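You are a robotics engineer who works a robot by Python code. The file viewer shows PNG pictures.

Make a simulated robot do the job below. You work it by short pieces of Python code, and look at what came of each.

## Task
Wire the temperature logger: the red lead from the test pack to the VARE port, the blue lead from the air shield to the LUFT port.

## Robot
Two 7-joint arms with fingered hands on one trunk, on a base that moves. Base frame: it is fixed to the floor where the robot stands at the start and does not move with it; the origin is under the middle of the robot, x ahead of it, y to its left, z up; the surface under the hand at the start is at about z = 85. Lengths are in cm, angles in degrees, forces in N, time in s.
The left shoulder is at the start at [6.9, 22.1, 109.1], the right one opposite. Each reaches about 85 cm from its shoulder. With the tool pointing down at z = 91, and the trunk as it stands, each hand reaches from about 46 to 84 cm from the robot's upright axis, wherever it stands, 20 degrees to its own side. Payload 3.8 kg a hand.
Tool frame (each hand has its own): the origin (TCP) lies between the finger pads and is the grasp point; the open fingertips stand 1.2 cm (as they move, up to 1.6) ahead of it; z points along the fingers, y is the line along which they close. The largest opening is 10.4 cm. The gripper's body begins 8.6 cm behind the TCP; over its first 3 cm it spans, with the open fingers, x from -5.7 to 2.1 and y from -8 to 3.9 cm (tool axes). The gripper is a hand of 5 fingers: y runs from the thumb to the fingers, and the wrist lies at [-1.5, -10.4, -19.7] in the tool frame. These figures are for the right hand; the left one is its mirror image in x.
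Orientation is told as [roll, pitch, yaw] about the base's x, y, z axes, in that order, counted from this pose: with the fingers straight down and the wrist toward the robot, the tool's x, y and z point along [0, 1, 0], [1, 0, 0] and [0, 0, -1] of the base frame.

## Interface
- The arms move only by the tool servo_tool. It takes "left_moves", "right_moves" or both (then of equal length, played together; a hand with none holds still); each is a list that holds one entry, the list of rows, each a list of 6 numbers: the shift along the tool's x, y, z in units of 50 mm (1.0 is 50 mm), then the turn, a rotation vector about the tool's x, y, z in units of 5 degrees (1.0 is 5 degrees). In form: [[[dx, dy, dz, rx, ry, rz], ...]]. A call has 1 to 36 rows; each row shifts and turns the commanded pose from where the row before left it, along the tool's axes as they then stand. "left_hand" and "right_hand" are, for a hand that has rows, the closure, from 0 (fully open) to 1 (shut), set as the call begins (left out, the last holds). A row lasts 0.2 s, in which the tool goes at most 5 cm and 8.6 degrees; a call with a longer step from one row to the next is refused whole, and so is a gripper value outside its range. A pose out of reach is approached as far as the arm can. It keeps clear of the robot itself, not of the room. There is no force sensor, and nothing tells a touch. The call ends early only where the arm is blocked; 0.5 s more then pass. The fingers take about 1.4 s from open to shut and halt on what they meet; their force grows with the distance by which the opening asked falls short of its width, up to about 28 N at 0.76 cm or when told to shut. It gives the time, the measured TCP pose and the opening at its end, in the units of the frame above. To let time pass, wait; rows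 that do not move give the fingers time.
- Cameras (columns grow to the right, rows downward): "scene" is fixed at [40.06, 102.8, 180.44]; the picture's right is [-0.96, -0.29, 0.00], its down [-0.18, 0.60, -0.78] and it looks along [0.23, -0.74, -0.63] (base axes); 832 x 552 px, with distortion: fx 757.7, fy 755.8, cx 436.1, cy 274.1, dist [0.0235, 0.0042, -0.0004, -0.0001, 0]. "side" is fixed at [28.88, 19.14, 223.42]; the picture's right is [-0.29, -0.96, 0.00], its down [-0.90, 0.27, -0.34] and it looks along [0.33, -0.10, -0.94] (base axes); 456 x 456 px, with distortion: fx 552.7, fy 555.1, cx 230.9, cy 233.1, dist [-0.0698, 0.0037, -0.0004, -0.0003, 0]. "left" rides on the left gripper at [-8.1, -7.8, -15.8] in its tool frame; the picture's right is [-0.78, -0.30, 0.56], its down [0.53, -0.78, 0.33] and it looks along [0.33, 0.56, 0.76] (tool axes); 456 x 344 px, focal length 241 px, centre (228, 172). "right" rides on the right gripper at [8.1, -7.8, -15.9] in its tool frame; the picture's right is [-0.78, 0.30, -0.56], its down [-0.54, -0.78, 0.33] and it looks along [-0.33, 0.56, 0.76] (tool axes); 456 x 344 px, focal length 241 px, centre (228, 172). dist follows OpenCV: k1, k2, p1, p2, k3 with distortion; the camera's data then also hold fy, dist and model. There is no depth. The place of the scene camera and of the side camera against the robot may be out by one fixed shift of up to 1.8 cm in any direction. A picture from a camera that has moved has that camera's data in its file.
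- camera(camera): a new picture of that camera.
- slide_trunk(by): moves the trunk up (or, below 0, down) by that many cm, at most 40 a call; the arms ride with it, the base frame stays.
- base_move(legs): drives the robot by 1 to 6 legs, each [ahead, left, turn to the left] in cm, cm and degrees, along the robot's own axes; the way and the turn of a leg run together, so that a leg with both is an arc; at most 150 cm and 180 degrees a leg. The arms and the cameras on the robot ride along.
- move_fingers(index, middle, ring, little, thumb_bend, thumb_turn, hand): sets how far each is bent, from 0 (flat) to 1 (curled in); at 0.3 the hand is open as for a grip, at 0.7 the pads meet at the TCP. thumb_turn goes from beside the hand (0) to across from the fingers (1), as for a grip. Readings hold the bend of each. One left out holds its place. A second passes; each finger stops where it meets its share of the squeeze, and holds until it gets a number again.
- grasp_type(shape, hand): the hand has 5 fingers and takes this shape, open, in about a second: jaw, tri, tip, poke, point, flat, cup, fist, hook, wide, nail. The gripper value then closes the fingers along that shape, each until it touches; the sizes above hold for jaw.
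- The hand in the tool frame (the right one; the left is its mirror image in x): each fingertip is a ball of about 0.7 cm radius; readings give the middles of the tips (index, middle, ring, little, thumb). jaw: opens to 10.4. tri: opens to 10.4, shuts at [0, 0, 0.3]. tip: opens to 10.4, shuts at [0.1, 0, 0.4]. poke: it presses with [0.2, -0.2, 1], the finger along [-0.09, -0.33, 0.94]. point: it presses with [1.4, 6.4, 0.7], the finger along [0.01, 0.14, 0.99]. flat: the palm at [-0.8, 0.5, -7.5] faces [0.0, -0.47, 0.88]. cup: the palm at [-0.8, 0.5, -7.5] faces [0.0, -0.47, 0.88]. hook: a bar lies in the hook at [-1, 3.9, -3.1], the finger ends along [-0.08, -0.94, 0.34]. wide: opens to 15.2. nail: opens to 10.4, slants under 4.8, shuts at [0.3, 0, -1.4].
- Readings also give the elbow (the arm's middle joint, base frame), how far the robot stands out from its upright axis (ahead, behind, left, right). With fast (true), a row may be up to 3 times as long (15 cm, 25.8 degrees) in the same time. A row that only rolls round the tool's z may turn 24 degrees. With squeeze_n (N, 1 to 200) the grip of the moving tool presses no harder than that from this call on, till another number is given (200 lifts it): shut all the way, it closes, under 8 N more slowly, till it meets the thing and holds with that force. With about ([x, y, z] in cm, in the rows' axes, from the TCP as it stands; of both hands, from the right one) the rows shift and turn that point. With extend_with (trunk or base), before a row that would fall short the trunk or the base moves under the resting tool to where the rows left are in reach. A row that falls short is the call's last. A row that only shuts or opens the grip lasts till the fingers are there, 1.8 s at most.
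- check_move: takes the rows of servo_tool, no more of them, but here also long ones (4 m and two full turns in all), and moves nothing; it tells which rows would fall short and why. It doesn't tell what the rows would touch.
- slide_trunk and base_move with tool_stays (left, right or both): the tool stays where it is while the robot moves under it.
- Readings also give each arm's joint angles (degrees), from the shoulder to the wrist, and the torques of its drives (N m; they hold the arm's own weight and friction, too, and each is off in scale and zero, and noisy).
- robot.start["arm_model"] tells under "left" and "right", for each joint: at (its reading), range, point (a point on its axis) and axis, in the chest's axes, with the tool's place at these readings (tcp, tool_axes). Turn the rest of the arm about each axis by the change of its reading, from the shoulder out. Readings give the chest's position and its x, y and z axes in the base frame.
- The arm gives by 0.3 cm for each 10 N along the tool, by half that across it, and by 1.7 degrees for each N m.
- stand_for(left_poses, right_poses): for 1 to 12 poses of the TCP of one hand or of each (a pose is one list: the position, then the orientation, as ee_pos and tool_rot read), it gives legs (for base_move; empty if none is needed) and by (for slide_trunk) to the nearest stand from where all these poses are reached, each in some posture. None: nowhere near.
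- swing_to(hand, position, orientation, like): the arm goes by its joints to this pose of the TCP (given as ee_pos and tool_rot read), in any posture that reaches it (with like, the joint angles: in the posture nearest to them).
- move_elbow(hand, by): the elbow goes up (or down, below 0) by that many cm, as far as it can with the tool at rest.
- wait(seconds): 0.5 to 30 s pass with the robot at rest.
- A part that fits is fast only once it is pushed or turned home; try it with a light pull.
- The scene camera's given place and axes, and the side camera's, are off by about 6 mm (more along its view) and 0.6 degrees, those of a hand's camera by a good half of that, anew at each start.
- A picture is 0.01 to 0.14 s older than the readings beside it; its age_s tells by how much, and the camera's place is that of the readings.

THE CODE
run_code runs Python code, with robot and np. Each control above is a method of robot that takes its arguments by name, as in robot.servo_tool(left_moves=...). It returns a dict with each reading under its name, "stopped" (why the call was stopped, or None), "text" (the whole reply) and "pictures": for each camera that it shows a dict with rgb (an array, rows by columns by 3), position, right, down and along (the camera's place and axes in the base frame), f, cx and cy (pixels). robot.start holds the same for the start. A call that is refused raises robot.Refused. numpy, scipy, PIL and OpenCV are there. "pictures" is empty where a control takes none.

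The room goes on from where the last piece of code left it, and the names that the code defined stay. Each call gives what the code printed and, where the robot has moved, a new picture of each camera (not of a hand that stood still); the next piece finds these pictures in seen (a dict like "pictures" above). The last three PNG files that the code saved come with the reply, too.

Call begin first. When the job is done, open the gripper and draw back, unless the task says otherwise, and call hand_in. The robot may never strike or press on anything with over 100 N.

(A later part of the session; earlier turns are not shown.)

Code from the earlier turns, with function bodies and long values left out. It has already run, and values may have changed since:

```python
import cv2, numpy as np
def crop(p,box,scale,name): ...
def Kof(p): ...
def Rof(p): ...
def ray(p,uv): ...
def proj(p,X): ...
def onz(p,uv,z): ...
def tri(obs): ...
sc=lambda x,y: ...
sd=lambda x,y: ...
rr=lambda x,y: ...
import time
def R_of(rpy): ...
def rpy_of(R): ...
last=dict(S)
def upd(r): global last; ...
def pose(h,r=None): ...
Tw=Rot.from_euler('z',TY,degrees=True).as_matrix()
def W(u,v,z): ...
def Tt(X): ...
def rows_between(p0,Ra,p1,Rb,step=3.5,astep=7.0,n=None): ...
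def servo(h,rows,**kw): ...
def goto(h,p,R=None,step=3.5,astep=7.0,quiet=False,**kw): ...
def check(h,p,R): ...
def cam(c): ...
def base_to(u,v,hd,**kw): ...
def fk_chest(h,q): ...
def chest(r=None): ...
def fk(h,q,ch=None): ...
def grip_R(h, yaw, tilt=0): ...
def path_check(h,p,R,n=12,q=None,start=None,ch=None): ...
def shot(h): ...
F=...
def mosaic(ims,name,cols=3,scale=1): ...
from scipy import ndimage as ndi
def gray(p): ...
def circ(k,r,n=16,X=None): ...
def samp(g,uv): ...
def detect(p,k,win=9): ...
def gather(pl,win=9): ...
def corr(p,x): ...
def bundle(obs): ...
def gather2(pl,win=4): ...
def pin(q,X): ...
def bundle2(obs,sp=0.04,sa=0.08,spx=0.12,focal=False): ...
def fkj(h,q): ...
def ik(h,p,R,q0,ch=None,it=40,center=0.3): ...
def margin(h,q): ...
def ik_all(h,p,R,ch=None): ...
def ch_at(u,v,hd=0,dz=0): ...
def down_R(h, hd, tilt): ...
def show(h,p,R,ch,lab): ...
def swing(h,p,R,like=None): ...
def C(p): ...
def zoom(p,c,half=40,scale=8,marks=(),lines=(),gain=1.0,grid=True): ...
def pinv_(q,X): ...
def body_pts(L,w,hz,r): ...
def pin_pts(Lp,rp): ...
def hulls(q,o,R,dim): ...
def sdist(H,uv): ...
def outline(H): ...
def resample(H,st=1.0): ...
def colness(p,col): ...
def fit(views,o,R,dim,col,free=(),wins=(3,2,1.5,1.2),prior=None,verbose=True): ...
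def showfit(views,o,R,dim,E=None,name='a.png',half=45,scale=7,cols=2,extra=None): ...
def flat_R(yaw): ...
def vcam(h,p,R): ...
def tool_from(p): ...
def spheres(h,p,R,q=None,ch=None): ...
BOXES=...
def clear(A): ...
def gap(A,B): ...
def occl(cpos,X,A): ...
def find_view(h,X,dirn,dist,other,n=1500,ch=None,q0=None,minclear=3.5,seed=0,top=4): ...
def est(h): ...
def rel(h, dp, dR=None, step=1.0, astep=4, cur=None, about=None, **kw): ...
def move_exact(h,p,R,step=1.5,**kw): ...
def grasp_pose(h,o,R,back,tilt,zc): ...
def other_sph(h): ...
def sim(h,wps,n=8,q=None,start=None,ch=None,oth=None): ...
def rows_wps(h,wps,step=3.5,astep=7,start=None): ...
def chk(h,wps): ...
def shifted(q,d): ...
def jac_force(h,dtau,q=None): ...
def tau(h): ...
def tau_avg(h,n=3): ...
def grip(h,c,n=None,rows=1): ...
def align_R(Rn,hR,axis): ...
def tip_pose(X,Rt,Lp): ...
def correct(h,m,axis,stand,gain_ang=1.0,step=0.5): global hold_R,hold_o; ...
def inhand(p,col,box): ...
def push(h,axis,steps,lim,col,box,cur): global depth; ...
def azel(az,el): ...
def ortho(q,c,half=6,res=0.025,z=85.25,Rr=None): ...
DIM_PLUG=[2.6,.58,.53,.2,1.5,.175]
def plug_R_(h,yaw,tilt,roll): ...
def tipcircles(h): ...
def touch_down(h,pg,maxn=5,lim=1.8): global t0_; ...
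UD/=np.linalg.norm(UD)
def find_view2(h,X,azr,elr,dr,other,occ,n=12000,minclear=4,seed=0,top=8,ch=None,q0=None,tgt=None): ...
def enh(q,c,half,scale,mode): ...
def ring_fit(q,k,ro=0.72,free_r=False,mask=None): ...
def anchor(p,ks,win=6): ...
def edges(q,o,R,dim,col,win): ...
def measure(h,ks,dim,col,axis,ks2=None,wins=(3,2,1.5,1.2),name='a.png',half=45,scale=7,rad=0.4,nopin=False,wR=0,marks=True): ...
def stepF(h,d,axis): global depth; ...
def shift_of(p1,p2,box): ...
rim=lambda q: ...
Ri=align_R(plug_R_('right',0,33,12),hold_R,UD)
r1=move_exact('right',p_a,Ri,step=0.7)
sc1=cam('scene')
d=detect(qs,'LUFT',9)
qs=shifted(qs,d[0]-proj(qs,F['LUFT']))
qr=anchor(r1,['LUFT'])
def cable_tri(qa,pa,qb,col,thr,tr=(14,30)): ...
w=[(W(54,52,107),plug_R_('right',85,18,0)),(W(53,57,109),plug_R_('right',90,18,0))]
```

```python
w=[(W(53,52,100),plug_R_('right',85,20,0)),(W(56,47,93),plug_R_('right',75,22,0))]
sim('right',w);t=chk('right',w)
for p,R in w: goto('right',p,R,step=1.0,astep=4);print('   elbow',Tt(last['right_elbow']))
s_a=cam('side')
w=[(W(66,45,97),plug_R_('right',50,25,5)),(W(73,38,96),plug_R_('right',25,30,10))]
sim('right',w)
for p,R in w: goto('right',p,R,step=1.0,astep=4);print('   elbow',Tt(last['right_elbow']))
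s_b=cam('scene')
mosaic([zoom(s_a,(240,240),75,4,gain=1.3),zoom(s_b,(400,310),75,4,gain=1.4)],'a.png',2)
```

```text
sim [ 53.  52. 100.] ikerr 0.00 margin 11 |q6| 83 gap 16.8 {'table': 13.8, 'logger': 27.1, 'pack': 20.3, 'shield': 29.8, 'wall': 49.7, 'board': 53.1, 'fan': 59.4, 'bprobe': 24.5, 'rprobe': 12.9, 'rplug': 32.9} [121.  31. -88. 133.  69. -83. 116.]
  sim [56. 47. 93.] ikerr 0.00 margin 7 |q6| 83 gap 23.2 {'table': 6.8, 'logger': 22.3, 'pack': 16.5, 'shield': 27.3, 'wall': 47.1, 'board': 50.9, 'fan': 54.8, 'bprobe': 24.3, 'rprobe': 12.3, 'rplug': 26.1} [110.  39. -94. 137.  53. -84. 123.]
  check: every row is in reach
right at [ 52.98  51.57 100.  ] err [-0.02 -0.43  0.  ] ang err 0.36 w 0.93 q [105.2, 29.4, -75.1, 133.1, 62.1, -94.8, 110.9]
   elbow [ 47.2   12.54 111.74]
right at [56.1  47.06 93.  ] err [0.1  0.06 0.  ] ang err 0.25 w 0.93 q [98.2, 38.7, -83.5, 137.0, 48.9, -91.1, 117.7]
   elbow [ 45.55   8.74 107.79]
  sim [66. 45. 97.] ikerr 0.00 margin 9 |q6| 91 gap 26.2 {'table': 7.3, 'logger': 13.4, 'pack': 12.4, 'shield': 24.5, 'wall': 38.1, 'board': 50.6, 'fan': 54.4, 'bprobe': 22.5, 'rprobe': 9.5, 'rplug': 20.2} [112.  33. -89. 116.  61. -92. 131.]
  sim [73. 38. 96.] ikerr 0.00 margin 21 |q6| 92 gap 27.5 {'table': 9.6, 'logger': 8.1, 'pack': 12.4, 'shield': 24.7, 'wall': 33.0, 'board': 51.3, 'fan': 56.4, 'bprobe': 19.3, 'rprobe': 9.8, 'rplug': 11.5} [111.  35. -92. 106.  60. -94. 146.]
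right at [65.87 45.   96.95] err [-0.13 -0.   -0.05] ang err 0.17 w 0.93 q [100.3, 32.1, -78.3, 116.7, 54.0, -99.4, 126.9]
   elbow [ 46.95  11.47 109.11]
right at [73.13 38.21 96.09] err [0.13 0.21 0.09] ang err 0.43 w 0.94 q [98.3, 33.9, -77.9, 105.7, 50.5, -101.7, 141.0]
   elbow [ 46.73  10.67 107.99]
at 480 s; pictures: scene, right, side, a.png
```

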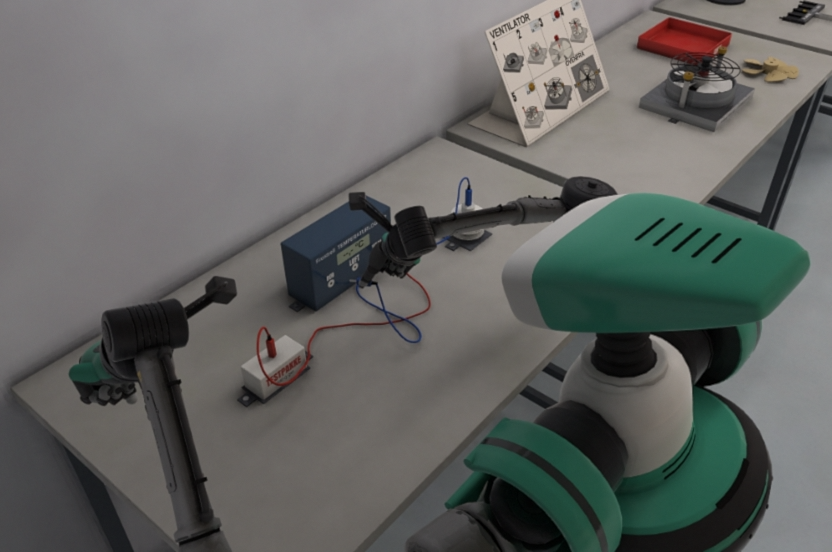

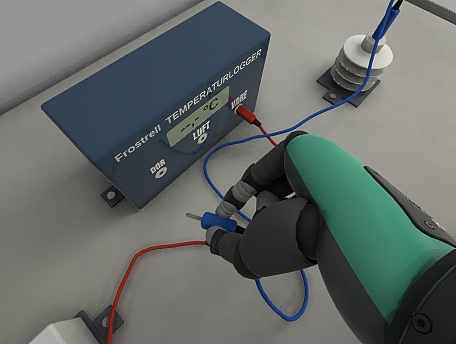

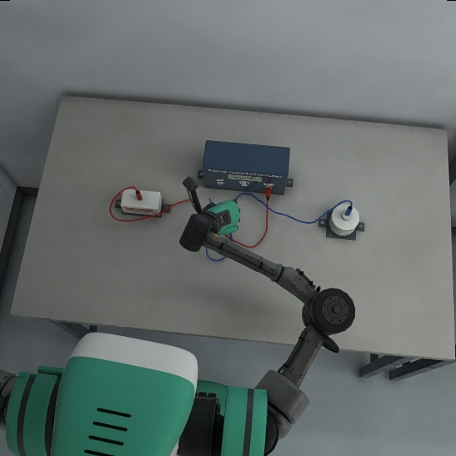

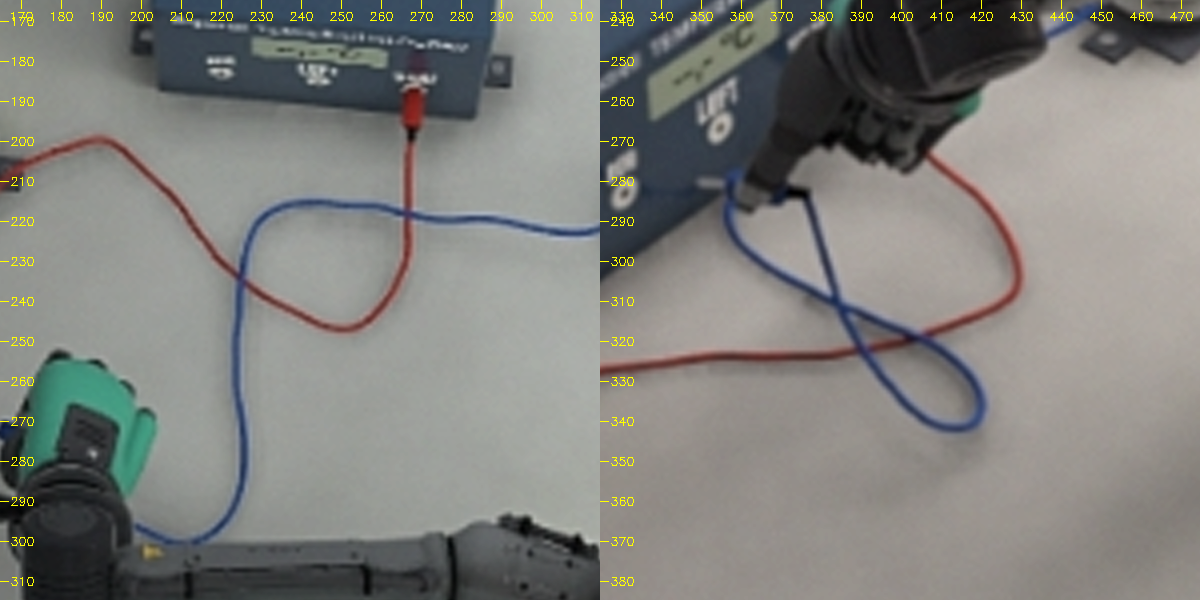

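```python
p_a=tip_pose(F['LUFT']-UD*3.2,Ri,1.5)
goto('right',p_a+[0,0,2.5],Ri,step=1.0,astep=3)
r1=move_exact('right',p_a,Ri,step=0.7);print(last['right_joint angles'],Tt(last['right_elbow']))
sc1=cam('scene');qs=shifted(dict(sc1),np.array([354.63,266.57])-proj(sc1,F['LUFT']));qr=anchor(r1,['LUFT'])
c=colness(qr,'blue');pts_=[]
for y in range(160,236,10):
    xs=np.arange(150,200);x=xs[c[y,150:200].argmax()];pts_.append((int(x),y))
cable_tri(qr,pts_,qs,'blue',36,tr=(18,26))
mosaic([zoom(qs,(380,280),50,6,gain=1.5),zoom(qr,(180,195),60,5,gain=1.2)],'a.png',2)
```

```text
right at [76.58 30.9  92.23] err [ 0.03 -0.22 -0.22] ang err 0.42 w 0.78 q [94.2, 33.1, -79.1, 95.7, 45.9, -107.1, 158.1]
right cam-pose [76.46 31.12 90.04] err [-0.09  0.01  0.09] ang [ 0.21  0.01 -0.05] ee err [-0.04 -0.09  0.17]
[92.5, 33.6, -81.0, 96.3, 44.8, -104.8, 160.2] [ 46.18  10.9  105.38]
right anchor shift [[-1.51, -0.43]]
(199, 160) []
(191, 170) []
(178, 180) [[81.6, 28.4, 88.5]]
(168, 190) [[82.3, 29.4, 88.0]]
(162, 200) [[82.6, 30.3, 87.5]]
(159, 210) [[82.7, 31.2, 87.0]]
(160, 220) [[82.3, 32.0, 86.9]]
(166, 230) [[80.7, 32.9, 89.4]]
at 483 s; pictures: scene, right, side, a.png
```

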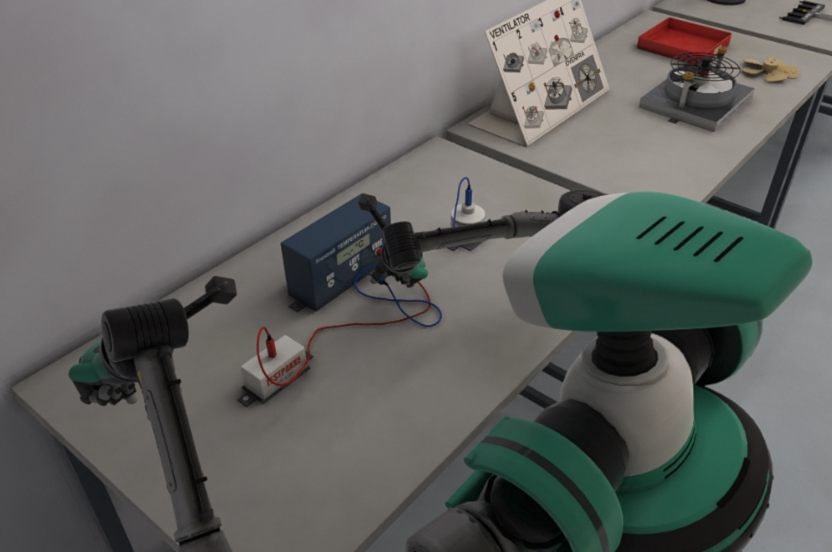

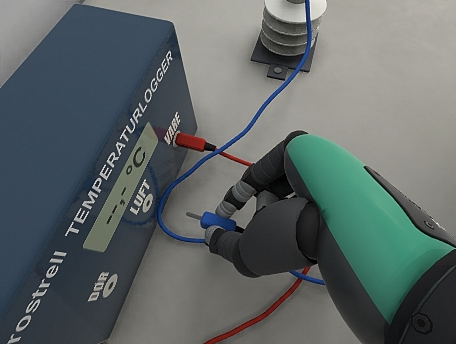

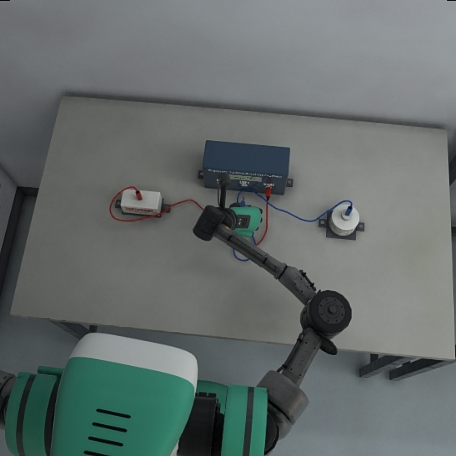

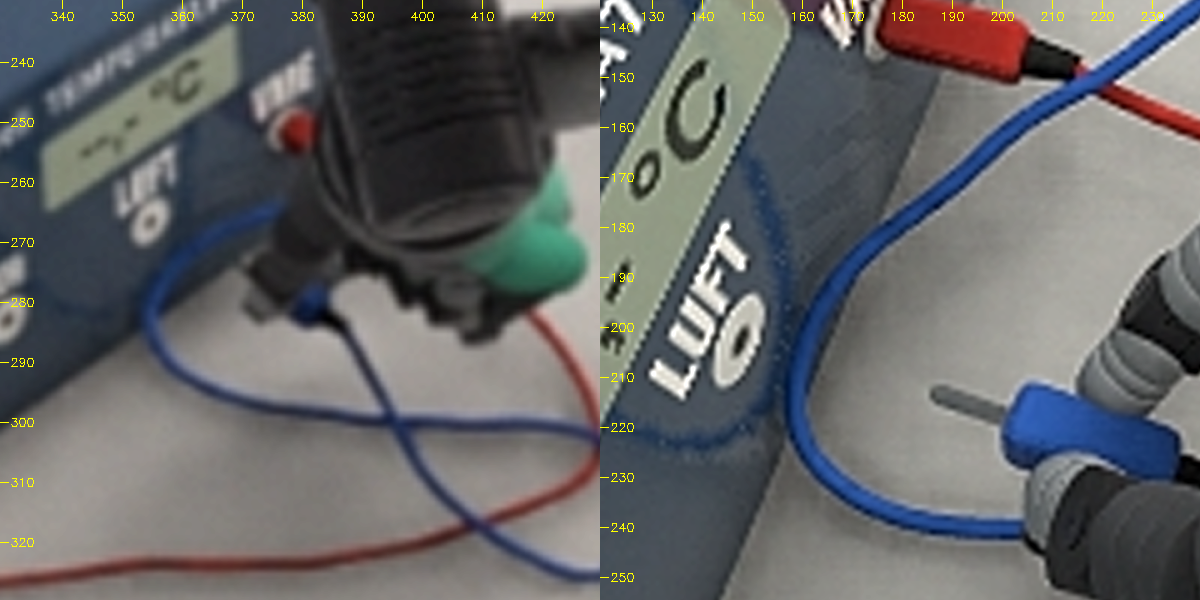

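```python
BOXES['rprobe']=((75.3,57.3,85),(77.3,59.5,99.5));BOXES['rloop']=((70.5,59,87),(77,66.5,100))
oth=np.r_[other_sph('left'),spheres('right',p_a+UD*4.7,Ri,ik('right',p_a+UD*4.7,Ri,last['right_joint angles'])[0])]
occ=np.r_[spheres('right',p_a+UD*3.0,Ri),[np.r_[W(76,58,88),5]],[np.r_[W(76,58,94),2]]]
t0=time.time()
vw=find_view2('left',F['LUFT']-UD*1.0,(105,140),(3,32),(20,31),oth,occ,tgt=F['LUFT']-UD*0.6,n=90000,minclear=2.5,top=12,q0=[95,31,-71,79,80,-31,-40]);print(time.time()-t0)
```

```text
[115.  31.  29.] [88.6  46.83 97.6 ] [ 21. -29. -69.] [ 88.  23. -63.  62.  94. -37. -47.] [379.  97.] {'logger': 2.5, 'rprobe': 4.4, 'rloop': 3.7} 8.2
[121.  30.  27.] [88.33 47.63 97.11] [ 25. -29. -60.] [ 88.  28. -70.  75.  65. -29. -13.] [406.  70.] {'logger': 2.8, 'pack': 7.7, 'rprobe': 3.2, 'rloop': 2.9} 5.8
[119.  28.  30.] [87.25 48.82 98.02] [ 23. -33. -64.] [ 85.  32. -66.  76.  82. -27. -30.] [397.  91.] {'logger': 4.6, 'pack': 7.7, 'rprobe': 2.8, 'rloop': 2.7} 8.8
[120.  28.  28.] [ 87.75  46.63 102.48] [ 52. -24. -84.] [ 89.  31. -69.  79.  72. -24. -43.] [398.  50.] {'logger': 5.3, 'rprobe': 5.6, 'rloop': 3.9} 6.3
[124.  30.  28.] [ 86.39  44.29 101.71] [ 45. -25. -83.] [ 89.  29. -69.  79.  75. -27. -40.] [387.  97.] {'logger': 3.7, 'rprobe': 6.4, 'rloop': 5.6} 4.3
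[119.  29.  30.] [86.57 46.29 99.55] [ 32. -30. -78.] [ 86.  28. -63.  73.  93. -33. -52.] [370. 109.] {'logger': 2.9, 'rprobe': 4.7, 'rloop': 3.8} 7.5
[114.  28.  30.] [87.32 50.42 94.87] [ 16. -24. -63.] [ 87.  28. -66.  67.  91. -40. -39.] [352.  62.] {'logger': 4.6, 'pack': 6.3, 'rprobe': 2.6, 'rloop': 2.5} 10.4
[112.  30.  30.] [87.94 49.89 94.32] [  5. -25. -55.] [ 87.  25. -64.  60.  95. -42. -35.] [374.  82.] {'table': 7.6, 'logger': 4.6, 'pack': 6.2, 'rprobe': 3.0, 'rloop': 2.5} 10.0
[115.  29.  31.] [88.45 49.31 99.06] [ 36. -19. -78.] [ 91.  28. -67.  69.  88. -38. -52.] [352.  45.] {'logger': 4.7, 'rprobe': 4.6, 'rloop': 2.9} 9.7
[114.  32.  31.] [87.6  51.5  95.53] [ 11. -22. -55.] [ 90.  28. -67.  66.  86. -42. -27.] [380.  58.] {'logger': 5.9, 'pack': 7.1, 'rprobe': 3.1, 'rloop': 3.5} 9.6
[124.  32.  30.] [ 86.11  46.3  102.19] [ 37. -30. -75.] [ 89.  31. -68.  80.  76. -29. -31.] [402. 106.] {'logger': 5.0, 'rprobe': 6.3, 'rloop': 6.4} 6.2
[121.  24.  31.] [ 85.49  47.59 100.11] [ 38. -34. -80.] [ 82.  34. -63.  81.  91. -25. -52.] [380. 106.] {'logger': 4.4, 'rprobe': 3.0, 'rloop': 2.6} 7.4
59.82285666465759
at 483 s; pictures: none, as the robot has not moved
```

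```python
Rv=Tw@R_of((46,-26,-82));pv=W(86.6,46.2,102.3)
c=vcam('left',pv,Rv);print(Tt(c['position']),proj(c,[F['LUFT'],F['LUFT']-UD*3,F['LUFT']-UD*6]))
w=[(W(78,66,113),Tw@R_of((20,-15,-40))),(W(86,52,109),Tw@R_of((42,-24,-75))),(pv,Rv)]
sim('left',w,oth=oth[len(other_sph('left')):]);sim('left',w);t=chk('left',w)
```

```text
[ 67.97  53.67 103.6 ] [[380.51  88.44]
 [402.26  62.64]
 [429.77  30.02]]
  sim [ 78.  66. 113.] ikerr 0.00 margin 26 |q6| 68 gap 21.5 {'table': 20.8, 'logger': 27.0, 'pack': 21.4, 'shield': 58.9, 'wall': 26.8, 'board': 95.4, 'fan': 99, 'bprobe': 51.6, 'rprobe': 14.0, 'rplug': 44.6, 'rloop': 11.6} [108.  52. -66.  95.  75. -68.  -0.]
  sim [ 86.  52. 109.] ikerr 0.00 margin 50 |q6| 39 gap 10.9 {'table': 15.6, 'logger': 13.7, 'pack': 18.0, 'shield': 44.5, 'wall': 20.6, 'board': 81.4, 'fan': 99, 'bprobe': 37.0, 'rprobe': 9.7, 'rplug': 30.8, 'rloop': 9.6} [ 95.  36. -64.  83.  76. -39. -35.]
  sim [ 86.6  46.2 102.3] ikerr 0.00 margin 53 |q6| 28 gap 6.0 {'table': 11.5, 'logger': 5.0, 'pack': 11.6, 'shield': 36.9, 'wall': 20.2, 'board': 75.9, 'fan': 94.0, 'bprobe': 30.3, 'rprobe': 6.2, 'rplug': 22.2, 'rloop': 4.9} [ 87.  30. -65.  81.  74. -28. -42.]
  sim [ 78.  66. 113.] ikerr 0.00 margin 26 |q6| 68 gap 21.6 {'table': 20.8, 'logger': 27.0, 'pack': 21.4, 'shield': 58.9, 'wall': 26.8, 'board': 95.4, 'fan': 99, 'bprobe': 51.6, 'rprobe': 14.0, 'rplug': 44.6, 'rloop': 11.6} [108.  52. -66.  95.  75. -68.  -0.]
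  sim [ 86.  52. 109.] ikerr 0.00 margin 50 |q6| 39 gap 11.9 {'table': 15.6, 'logger': 13.7, 'pack': 18.0, 'shield': 44.5, 'wall': 20.6, 'board': 81.4, 'fan': 99, 'bprobe': 37.0, 'rprobe': 9.7, 'rplug': 30.8, 'rloop': 9.6} [ 95.  36. -64.  83.  76. -39. -35.]
  sim [ 86.6  46.2 102.3] ikerr 0.00 margin 53 |q6| 28 gap 7.8 {'table': 11.5, 'logger': 5.0, 'pack': 11.6, 'shield': 36.9, 'wall': 20.2, 'board': 75.9, 'fan': 94.0, 'bprobe': 30.3, 'rprobe': 6.2, 'rplug': 22.2, 'rloop': 4.9} [ 87.  30. -65.  81.  74. -28. -42.]
  check: every row is in reach
at 483 s; pictures: scene, side
```

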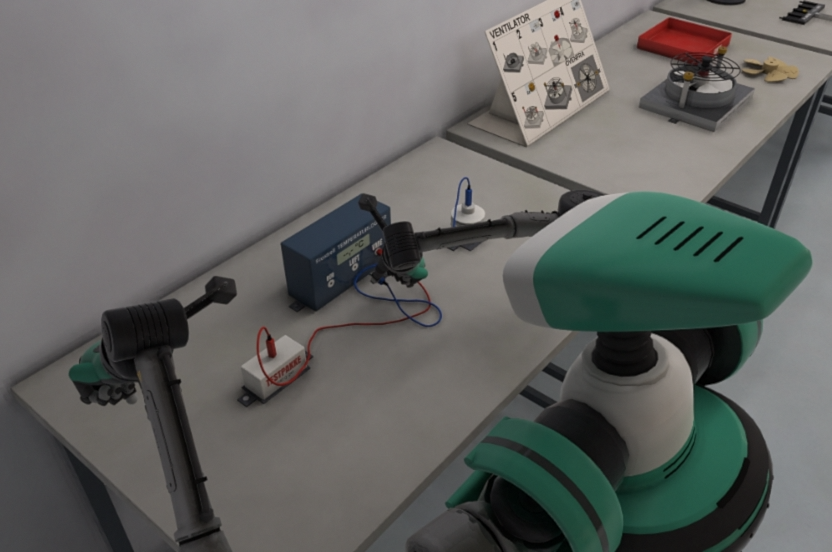

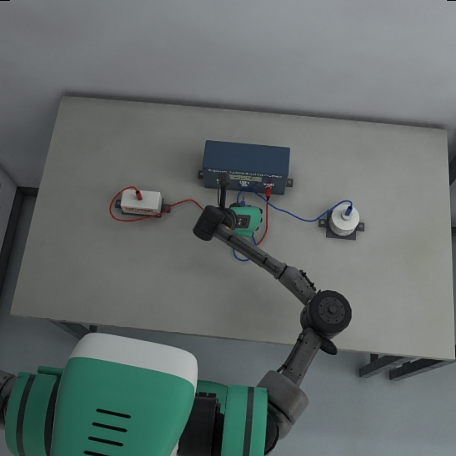

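```python
for p,R in w:
    goto('left',p,R,step=2,astep=5);print('  ',Tt(last['left_elbow']),{k:v for k,v in clear(spheres('left',*pose('left'),last['left_joint angles'])).items() if v<12},round(gap(other_sph('left'),other_sph('right')),1))
m=measure('right',['LUFT','DOR'],DIM_PLUG,'blue',UD,ks2=['LUFT','DOR'],wins=(4,3,2,1.5,1.2),rad=0.22,half=45,scale=7)
```

```text
left at [ 77.84  65.96 113.28] err [-0.16 -0.04  0.28] ang err 0.33 w 2.87 q [108.3, 52.0, -66.5, 95.0, 74.7, -67.1, 0.4]
   [ 40.63  90.06 113.28] {'rloop': 11.8} 21.6
left at [ 86.08  51.95 108.85] err [ 0.08 -0.05 -0.15] ang err 0.54 w 2.87 q [98.5, 37.2, -69.5, 82.7, 78.8, -35.1, -33.4]
   [ 45.86  84.14 108.84] {'rprobe': 9.5, 'rloop': 9.4} 11.7
left at [ 86.67  46.34 102.3 ] err [0.07 0.14 0.  ] ang err 0.10 w 2.87 q [92.0, 31.7, -72.6, 80.1, 78.3, -24.0, -40.4]
   [ 46.89  81.82 105.32] {'logger': 5.0, 'pack': 11.6, 'rprobe': 6.2, 'rloop': 4.7} 8.1
right anchor shift [[-1.55, -0.4], [-1.89, -0.6]]
left anchor shift [[-1.91, 1.36], [-2.18, 1.45]]
fit med|res| 0.22 [[51, 35], [35, 26]]
tip-hole [-3.42 -0.01  0.16] axis [ 1.   -0.03 -0.  ] axis hits at [-0.   -0.1   0.16] | in hand [ 1.11 -0.04  1.34] [0.84 0.01 0.55]
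at 491 s; pictures: scene, left, side, a.png
```

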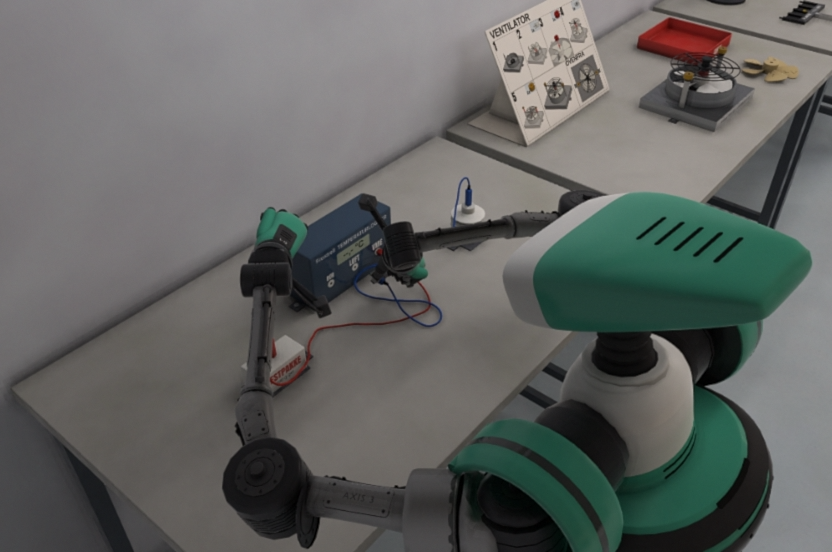

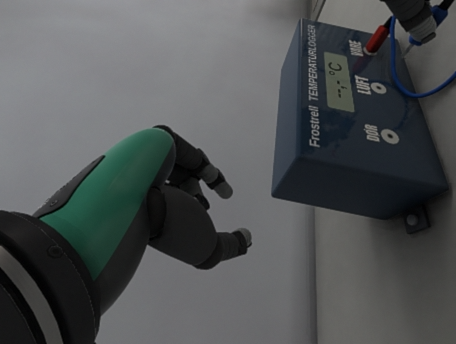

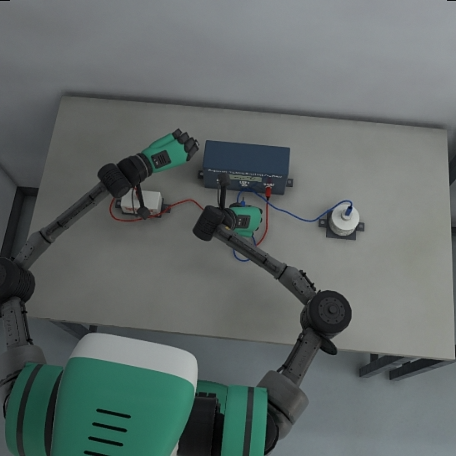

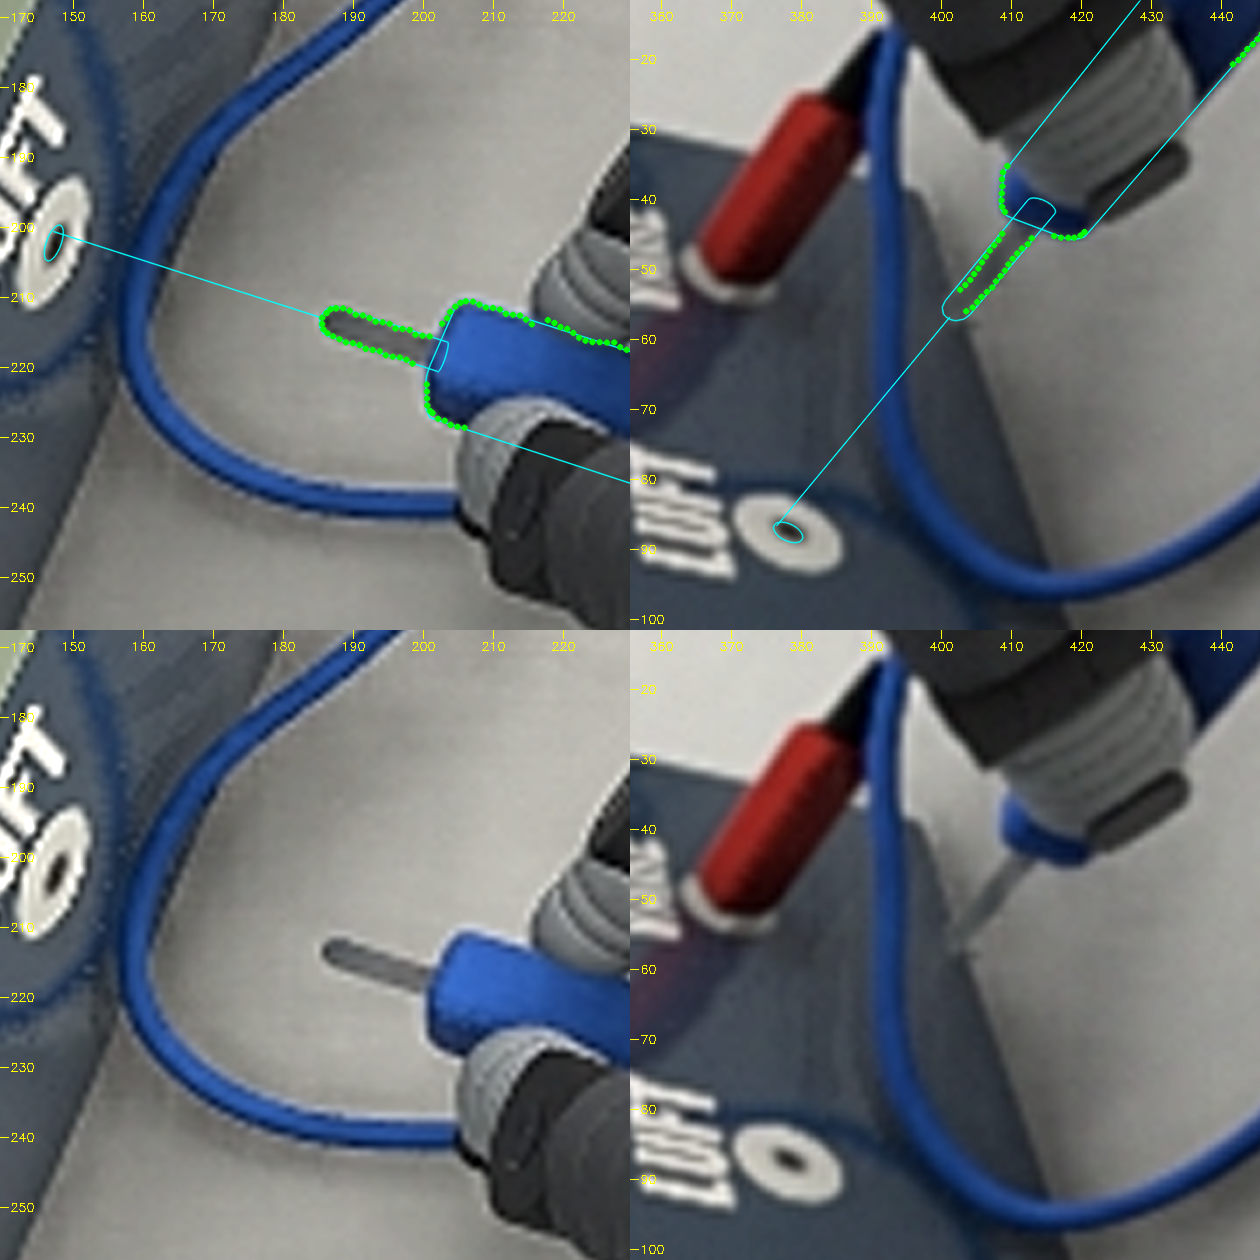

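```python
m_far=m
correct('right',m,UD,0.7,0.9)
m=measure('right',['LUFT','DOR'],DIM_PLUG,'blue',UD,ks2=['LUFT','DOR'],rad=0.22,half=24,scale=12,nopin=True,wR=1)
```

```text
right anchor shift [[-1.39, -1.25], [-1.69, -1.29]]
left anchor shift [[-1.9, 1.32], [-2.16, 1.37]]
fit med|res| 0.18 [[49, 21], [24, 0]]
tip-hole [-0.54  0.01 -0.15] axis [ 1.   -0.01 -0.01] axis hits at [ 0.    0.01 -0.15] | in hand [ 1.03 -0.03  1.54] [0.83 0.01 0.56]
at 493 s; pictures: scene, right, side, a.png
```

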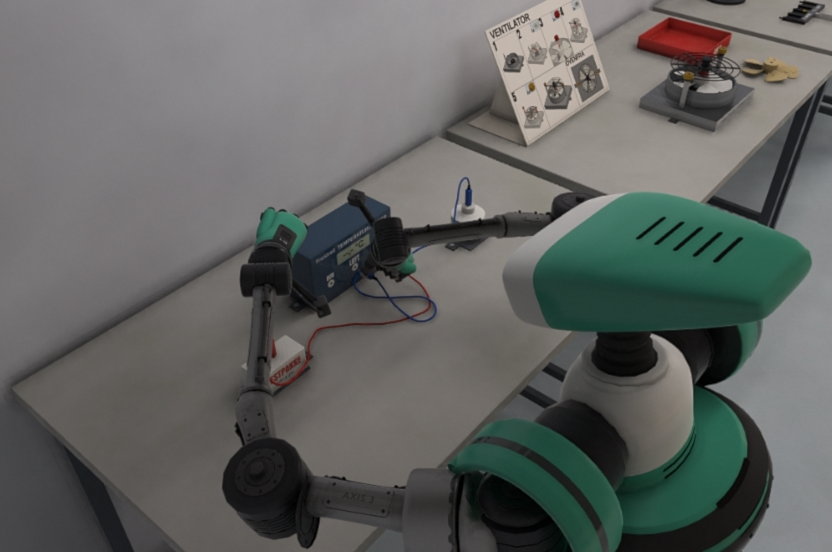

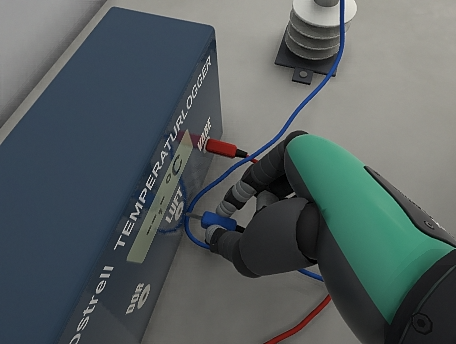

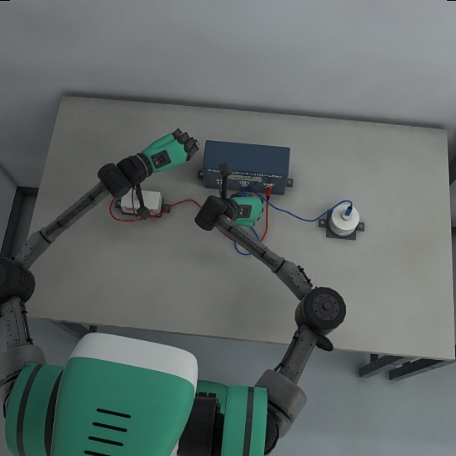

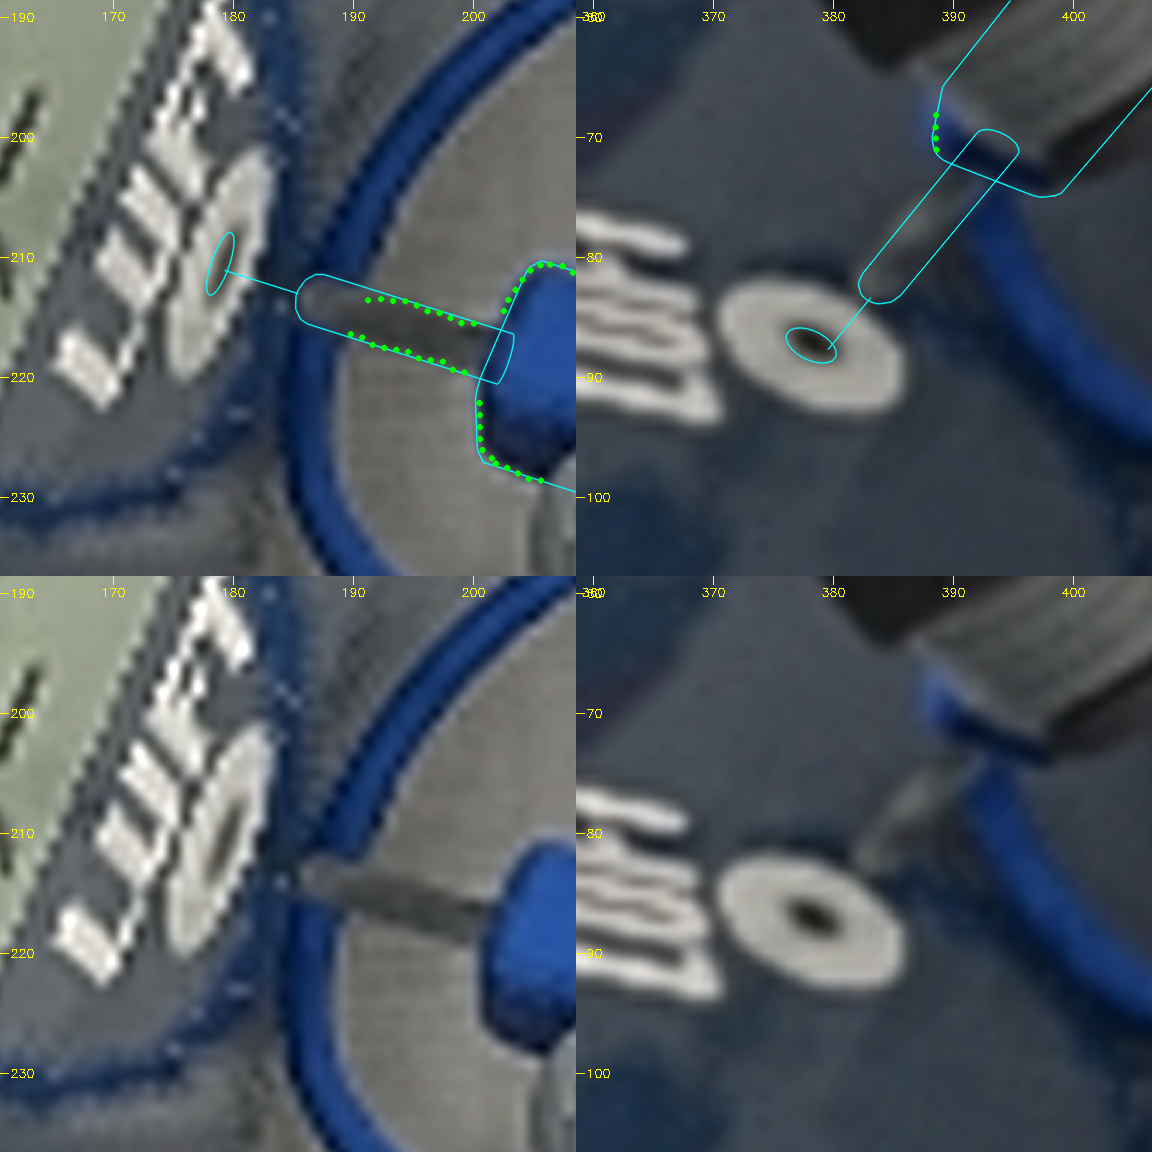

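```python
rel('right',UD*0.28+W(0,0,0.11),cur=(m['a'],m['Ra']),step=0.2);upd(robot.wait(seconds=0.5))
m=measure('right',['LUFT','DOR'],DIM_PLUG,'blue',UD,ks2=['LUFT','DOR'],rad=0.22,half=14,scale=20,nopin=True,wR=1,marks=False)
```

```text
right anchor shift [[0.25, -0.61], [-0.22, 0.04]]
left anchor shift [[-1.9, 1.42], [-2.13, 1.45]]
fit med|res| 0.18 [[48, 16], [27, 0]]
tip-hole [-0.26  0.07 -0.08] axis [ 1.    0.01 -0.01] axis hits at [ 0.    0.07 -0.09] | in hand [ 1.09 -0.09  1.72] [ 0.83 -0.01  0.56]
at 494 s; pictures: scene, side, a.png
```

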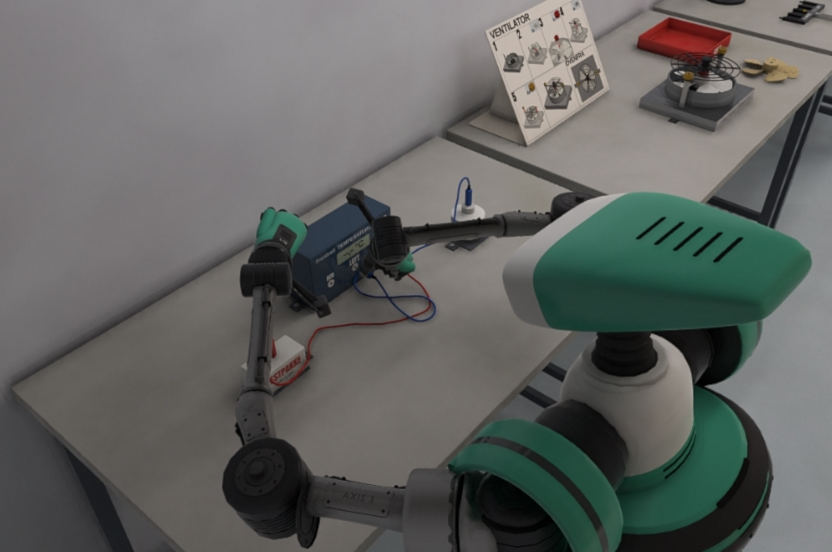

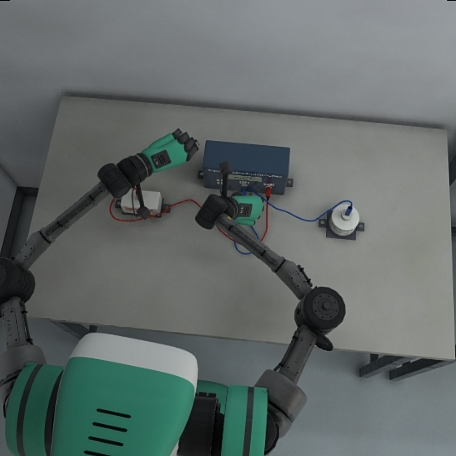

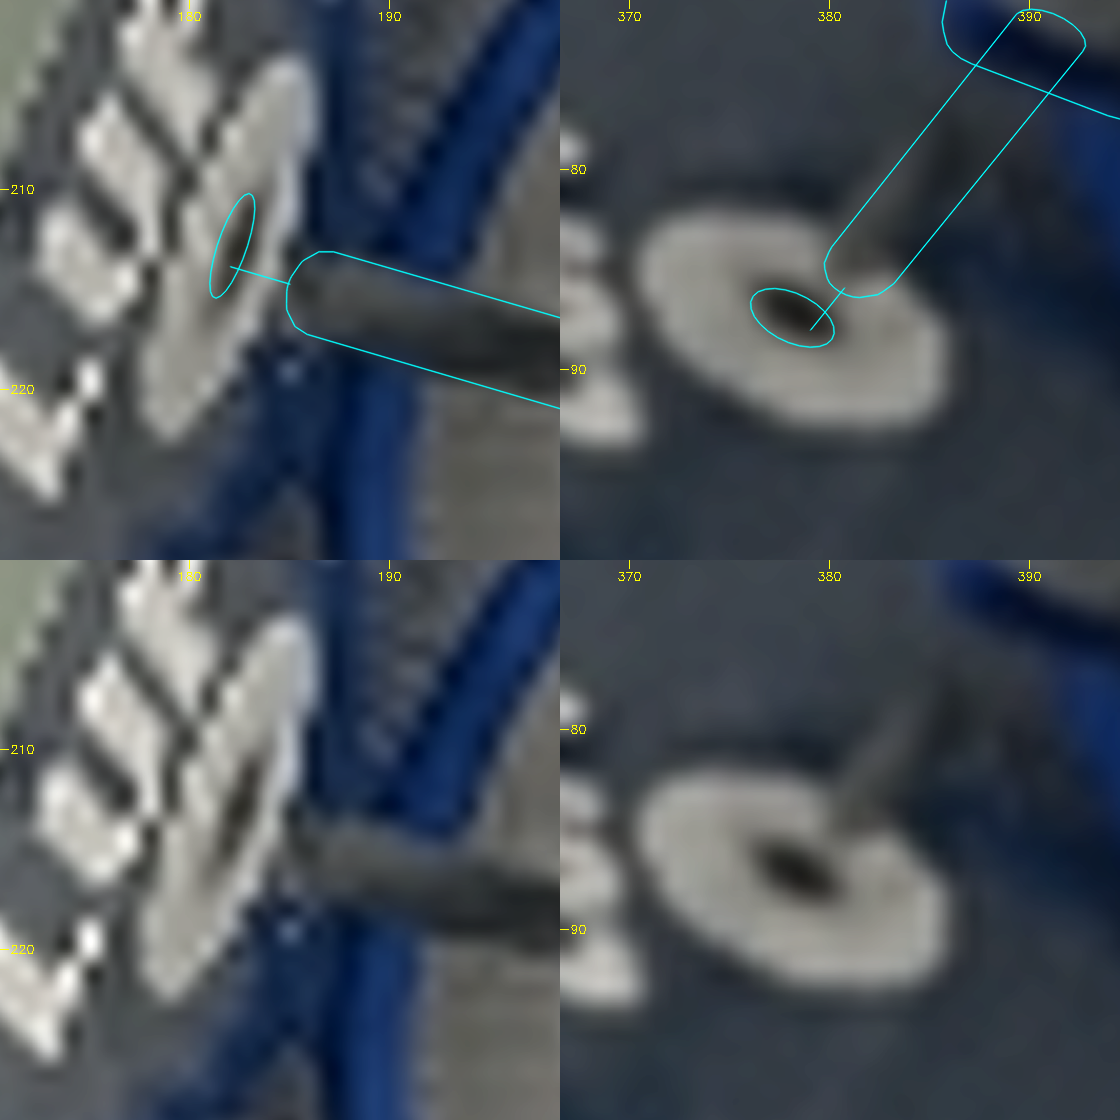

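```python
rel('right',W(0,-0.07,0),cur=(m['a'],m['Ra']),step=0.2);upd(robot.wait(seconds=0.5))
m=measure('right',['LUFT','DOR'],DIM_PLUG,'blue',UD,ks2=['LUFT','DOR'],rad=0.22,half=14,scale=20,nopin=True,wR=1,marks=False)
```

```text
right anchor shift [[-1.68, -1.37], [-1.87, -1.48]]
left anchor shift [[-1.92, 1.43], [-2.15, 1.43]]
fit med|res| 0.20 [[46, 18], [23, 0]]
tip-hole [-0.3   0.01 -0.02] axis [ 1.    0.02 -0.01] axis hits at [ 0.    0.01 -0.02] | in hand [ 1.   -0.16  1.49] [ 0.83 -0.01  0.56]
at 495 s; pictures: scene, side, a.png
```

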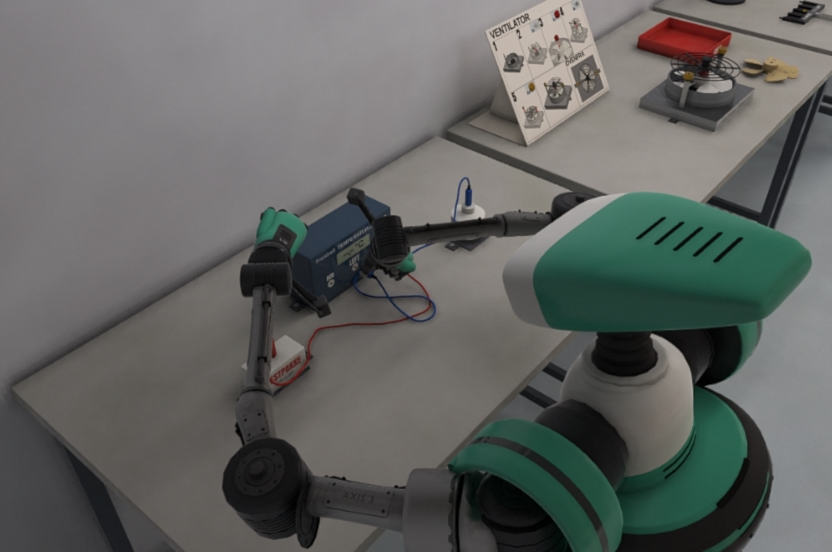

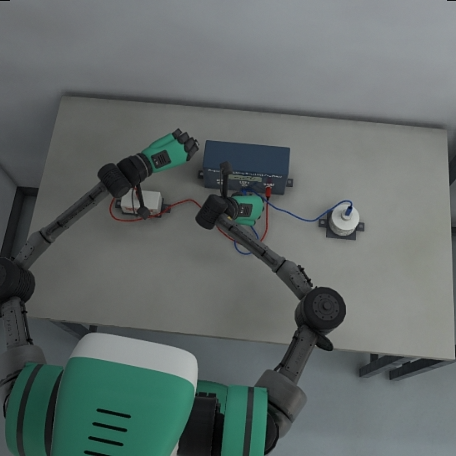

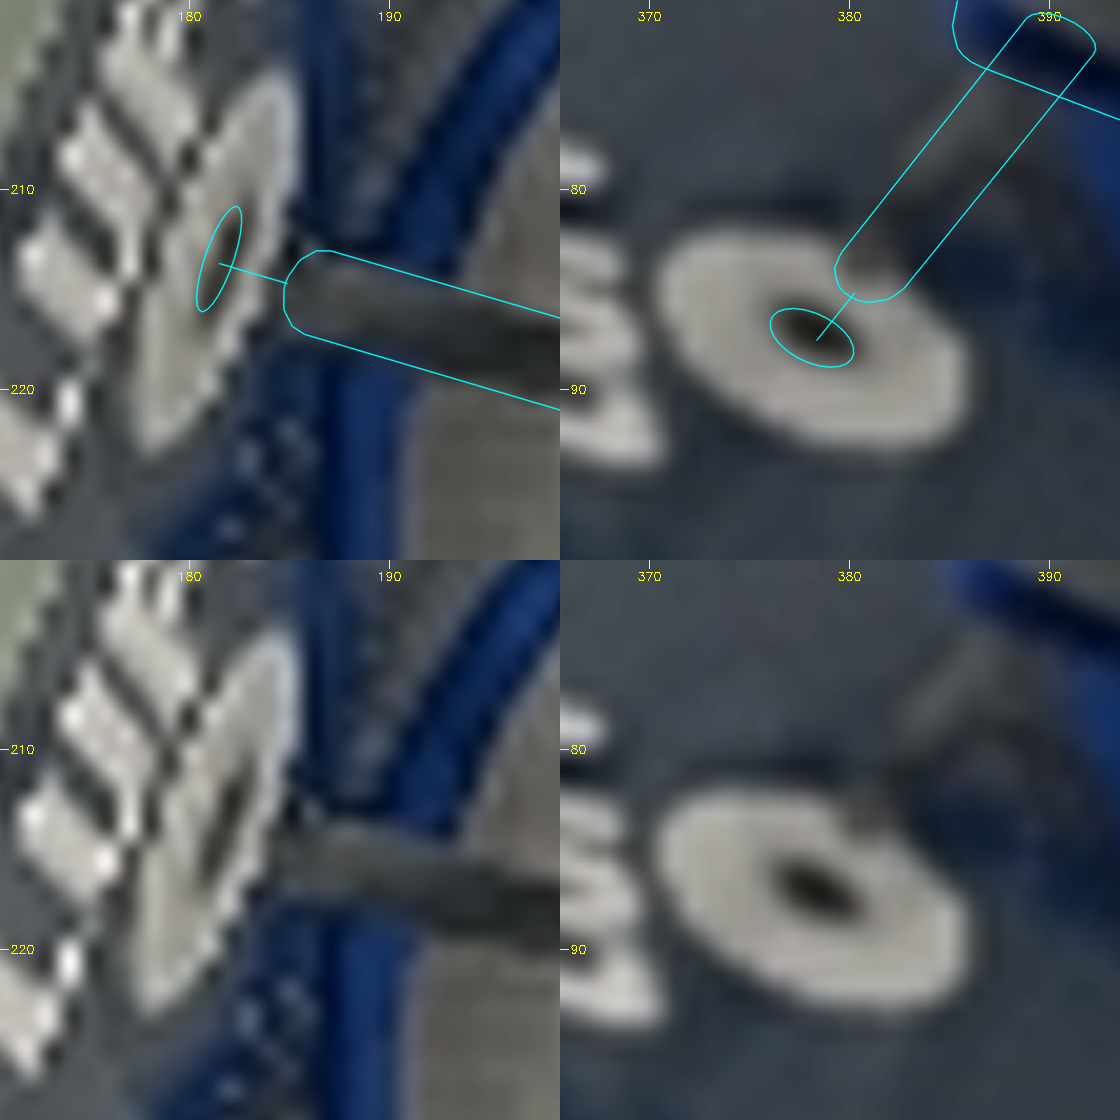

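```python
t0_=tau_avg('right');depth=0;cur=(m['a'],m['Ra']);BOX=(199,208,240,232);ql_ref=m['qv']
print(inhand(m['qw'],'blue',BOX))
ims=push('right',UD,[0.2]*5,4,'blue',BOX,cur)
l1=shot('left')
mosaic([zoom(ims[-1],(200,217),25,12,gain=1.3),zoom(l1,(388,78),25,12,gain=1.7)],'a.png',2)
```

```text
[217.12 221.59 404.45]
cmd 0.20 moved [ 0.07  0.15 -0.08] F [0.2 0.2 0.1] blob [217.06 221.08 401.5 ] 0.59
cmd 0.40 moved [ 0.29 -0.03 -0.04] F [0.1 0.2 0.1] blob [216.76 221.35 419.9 ] 0.73
cmd 0.60 moved [0.43 0.04 0.02] F [-1.1  0.2 -0.1] blob [216.04 220.82 434.4 ] 0.71
cmd 0.80 moved [ 0.52  0.11 -0.06] F [-0.1 -0.4 -0.3] blob [215.52 220.6  418.5 ] 0.76
cmd 1.00 moved [0.72 0.23 0.07] F [-0.8  0.5  0.2] blob [216.14 220.63 427.05] 0.73
at 505 s; pictures: scene, right, side, a.png
```

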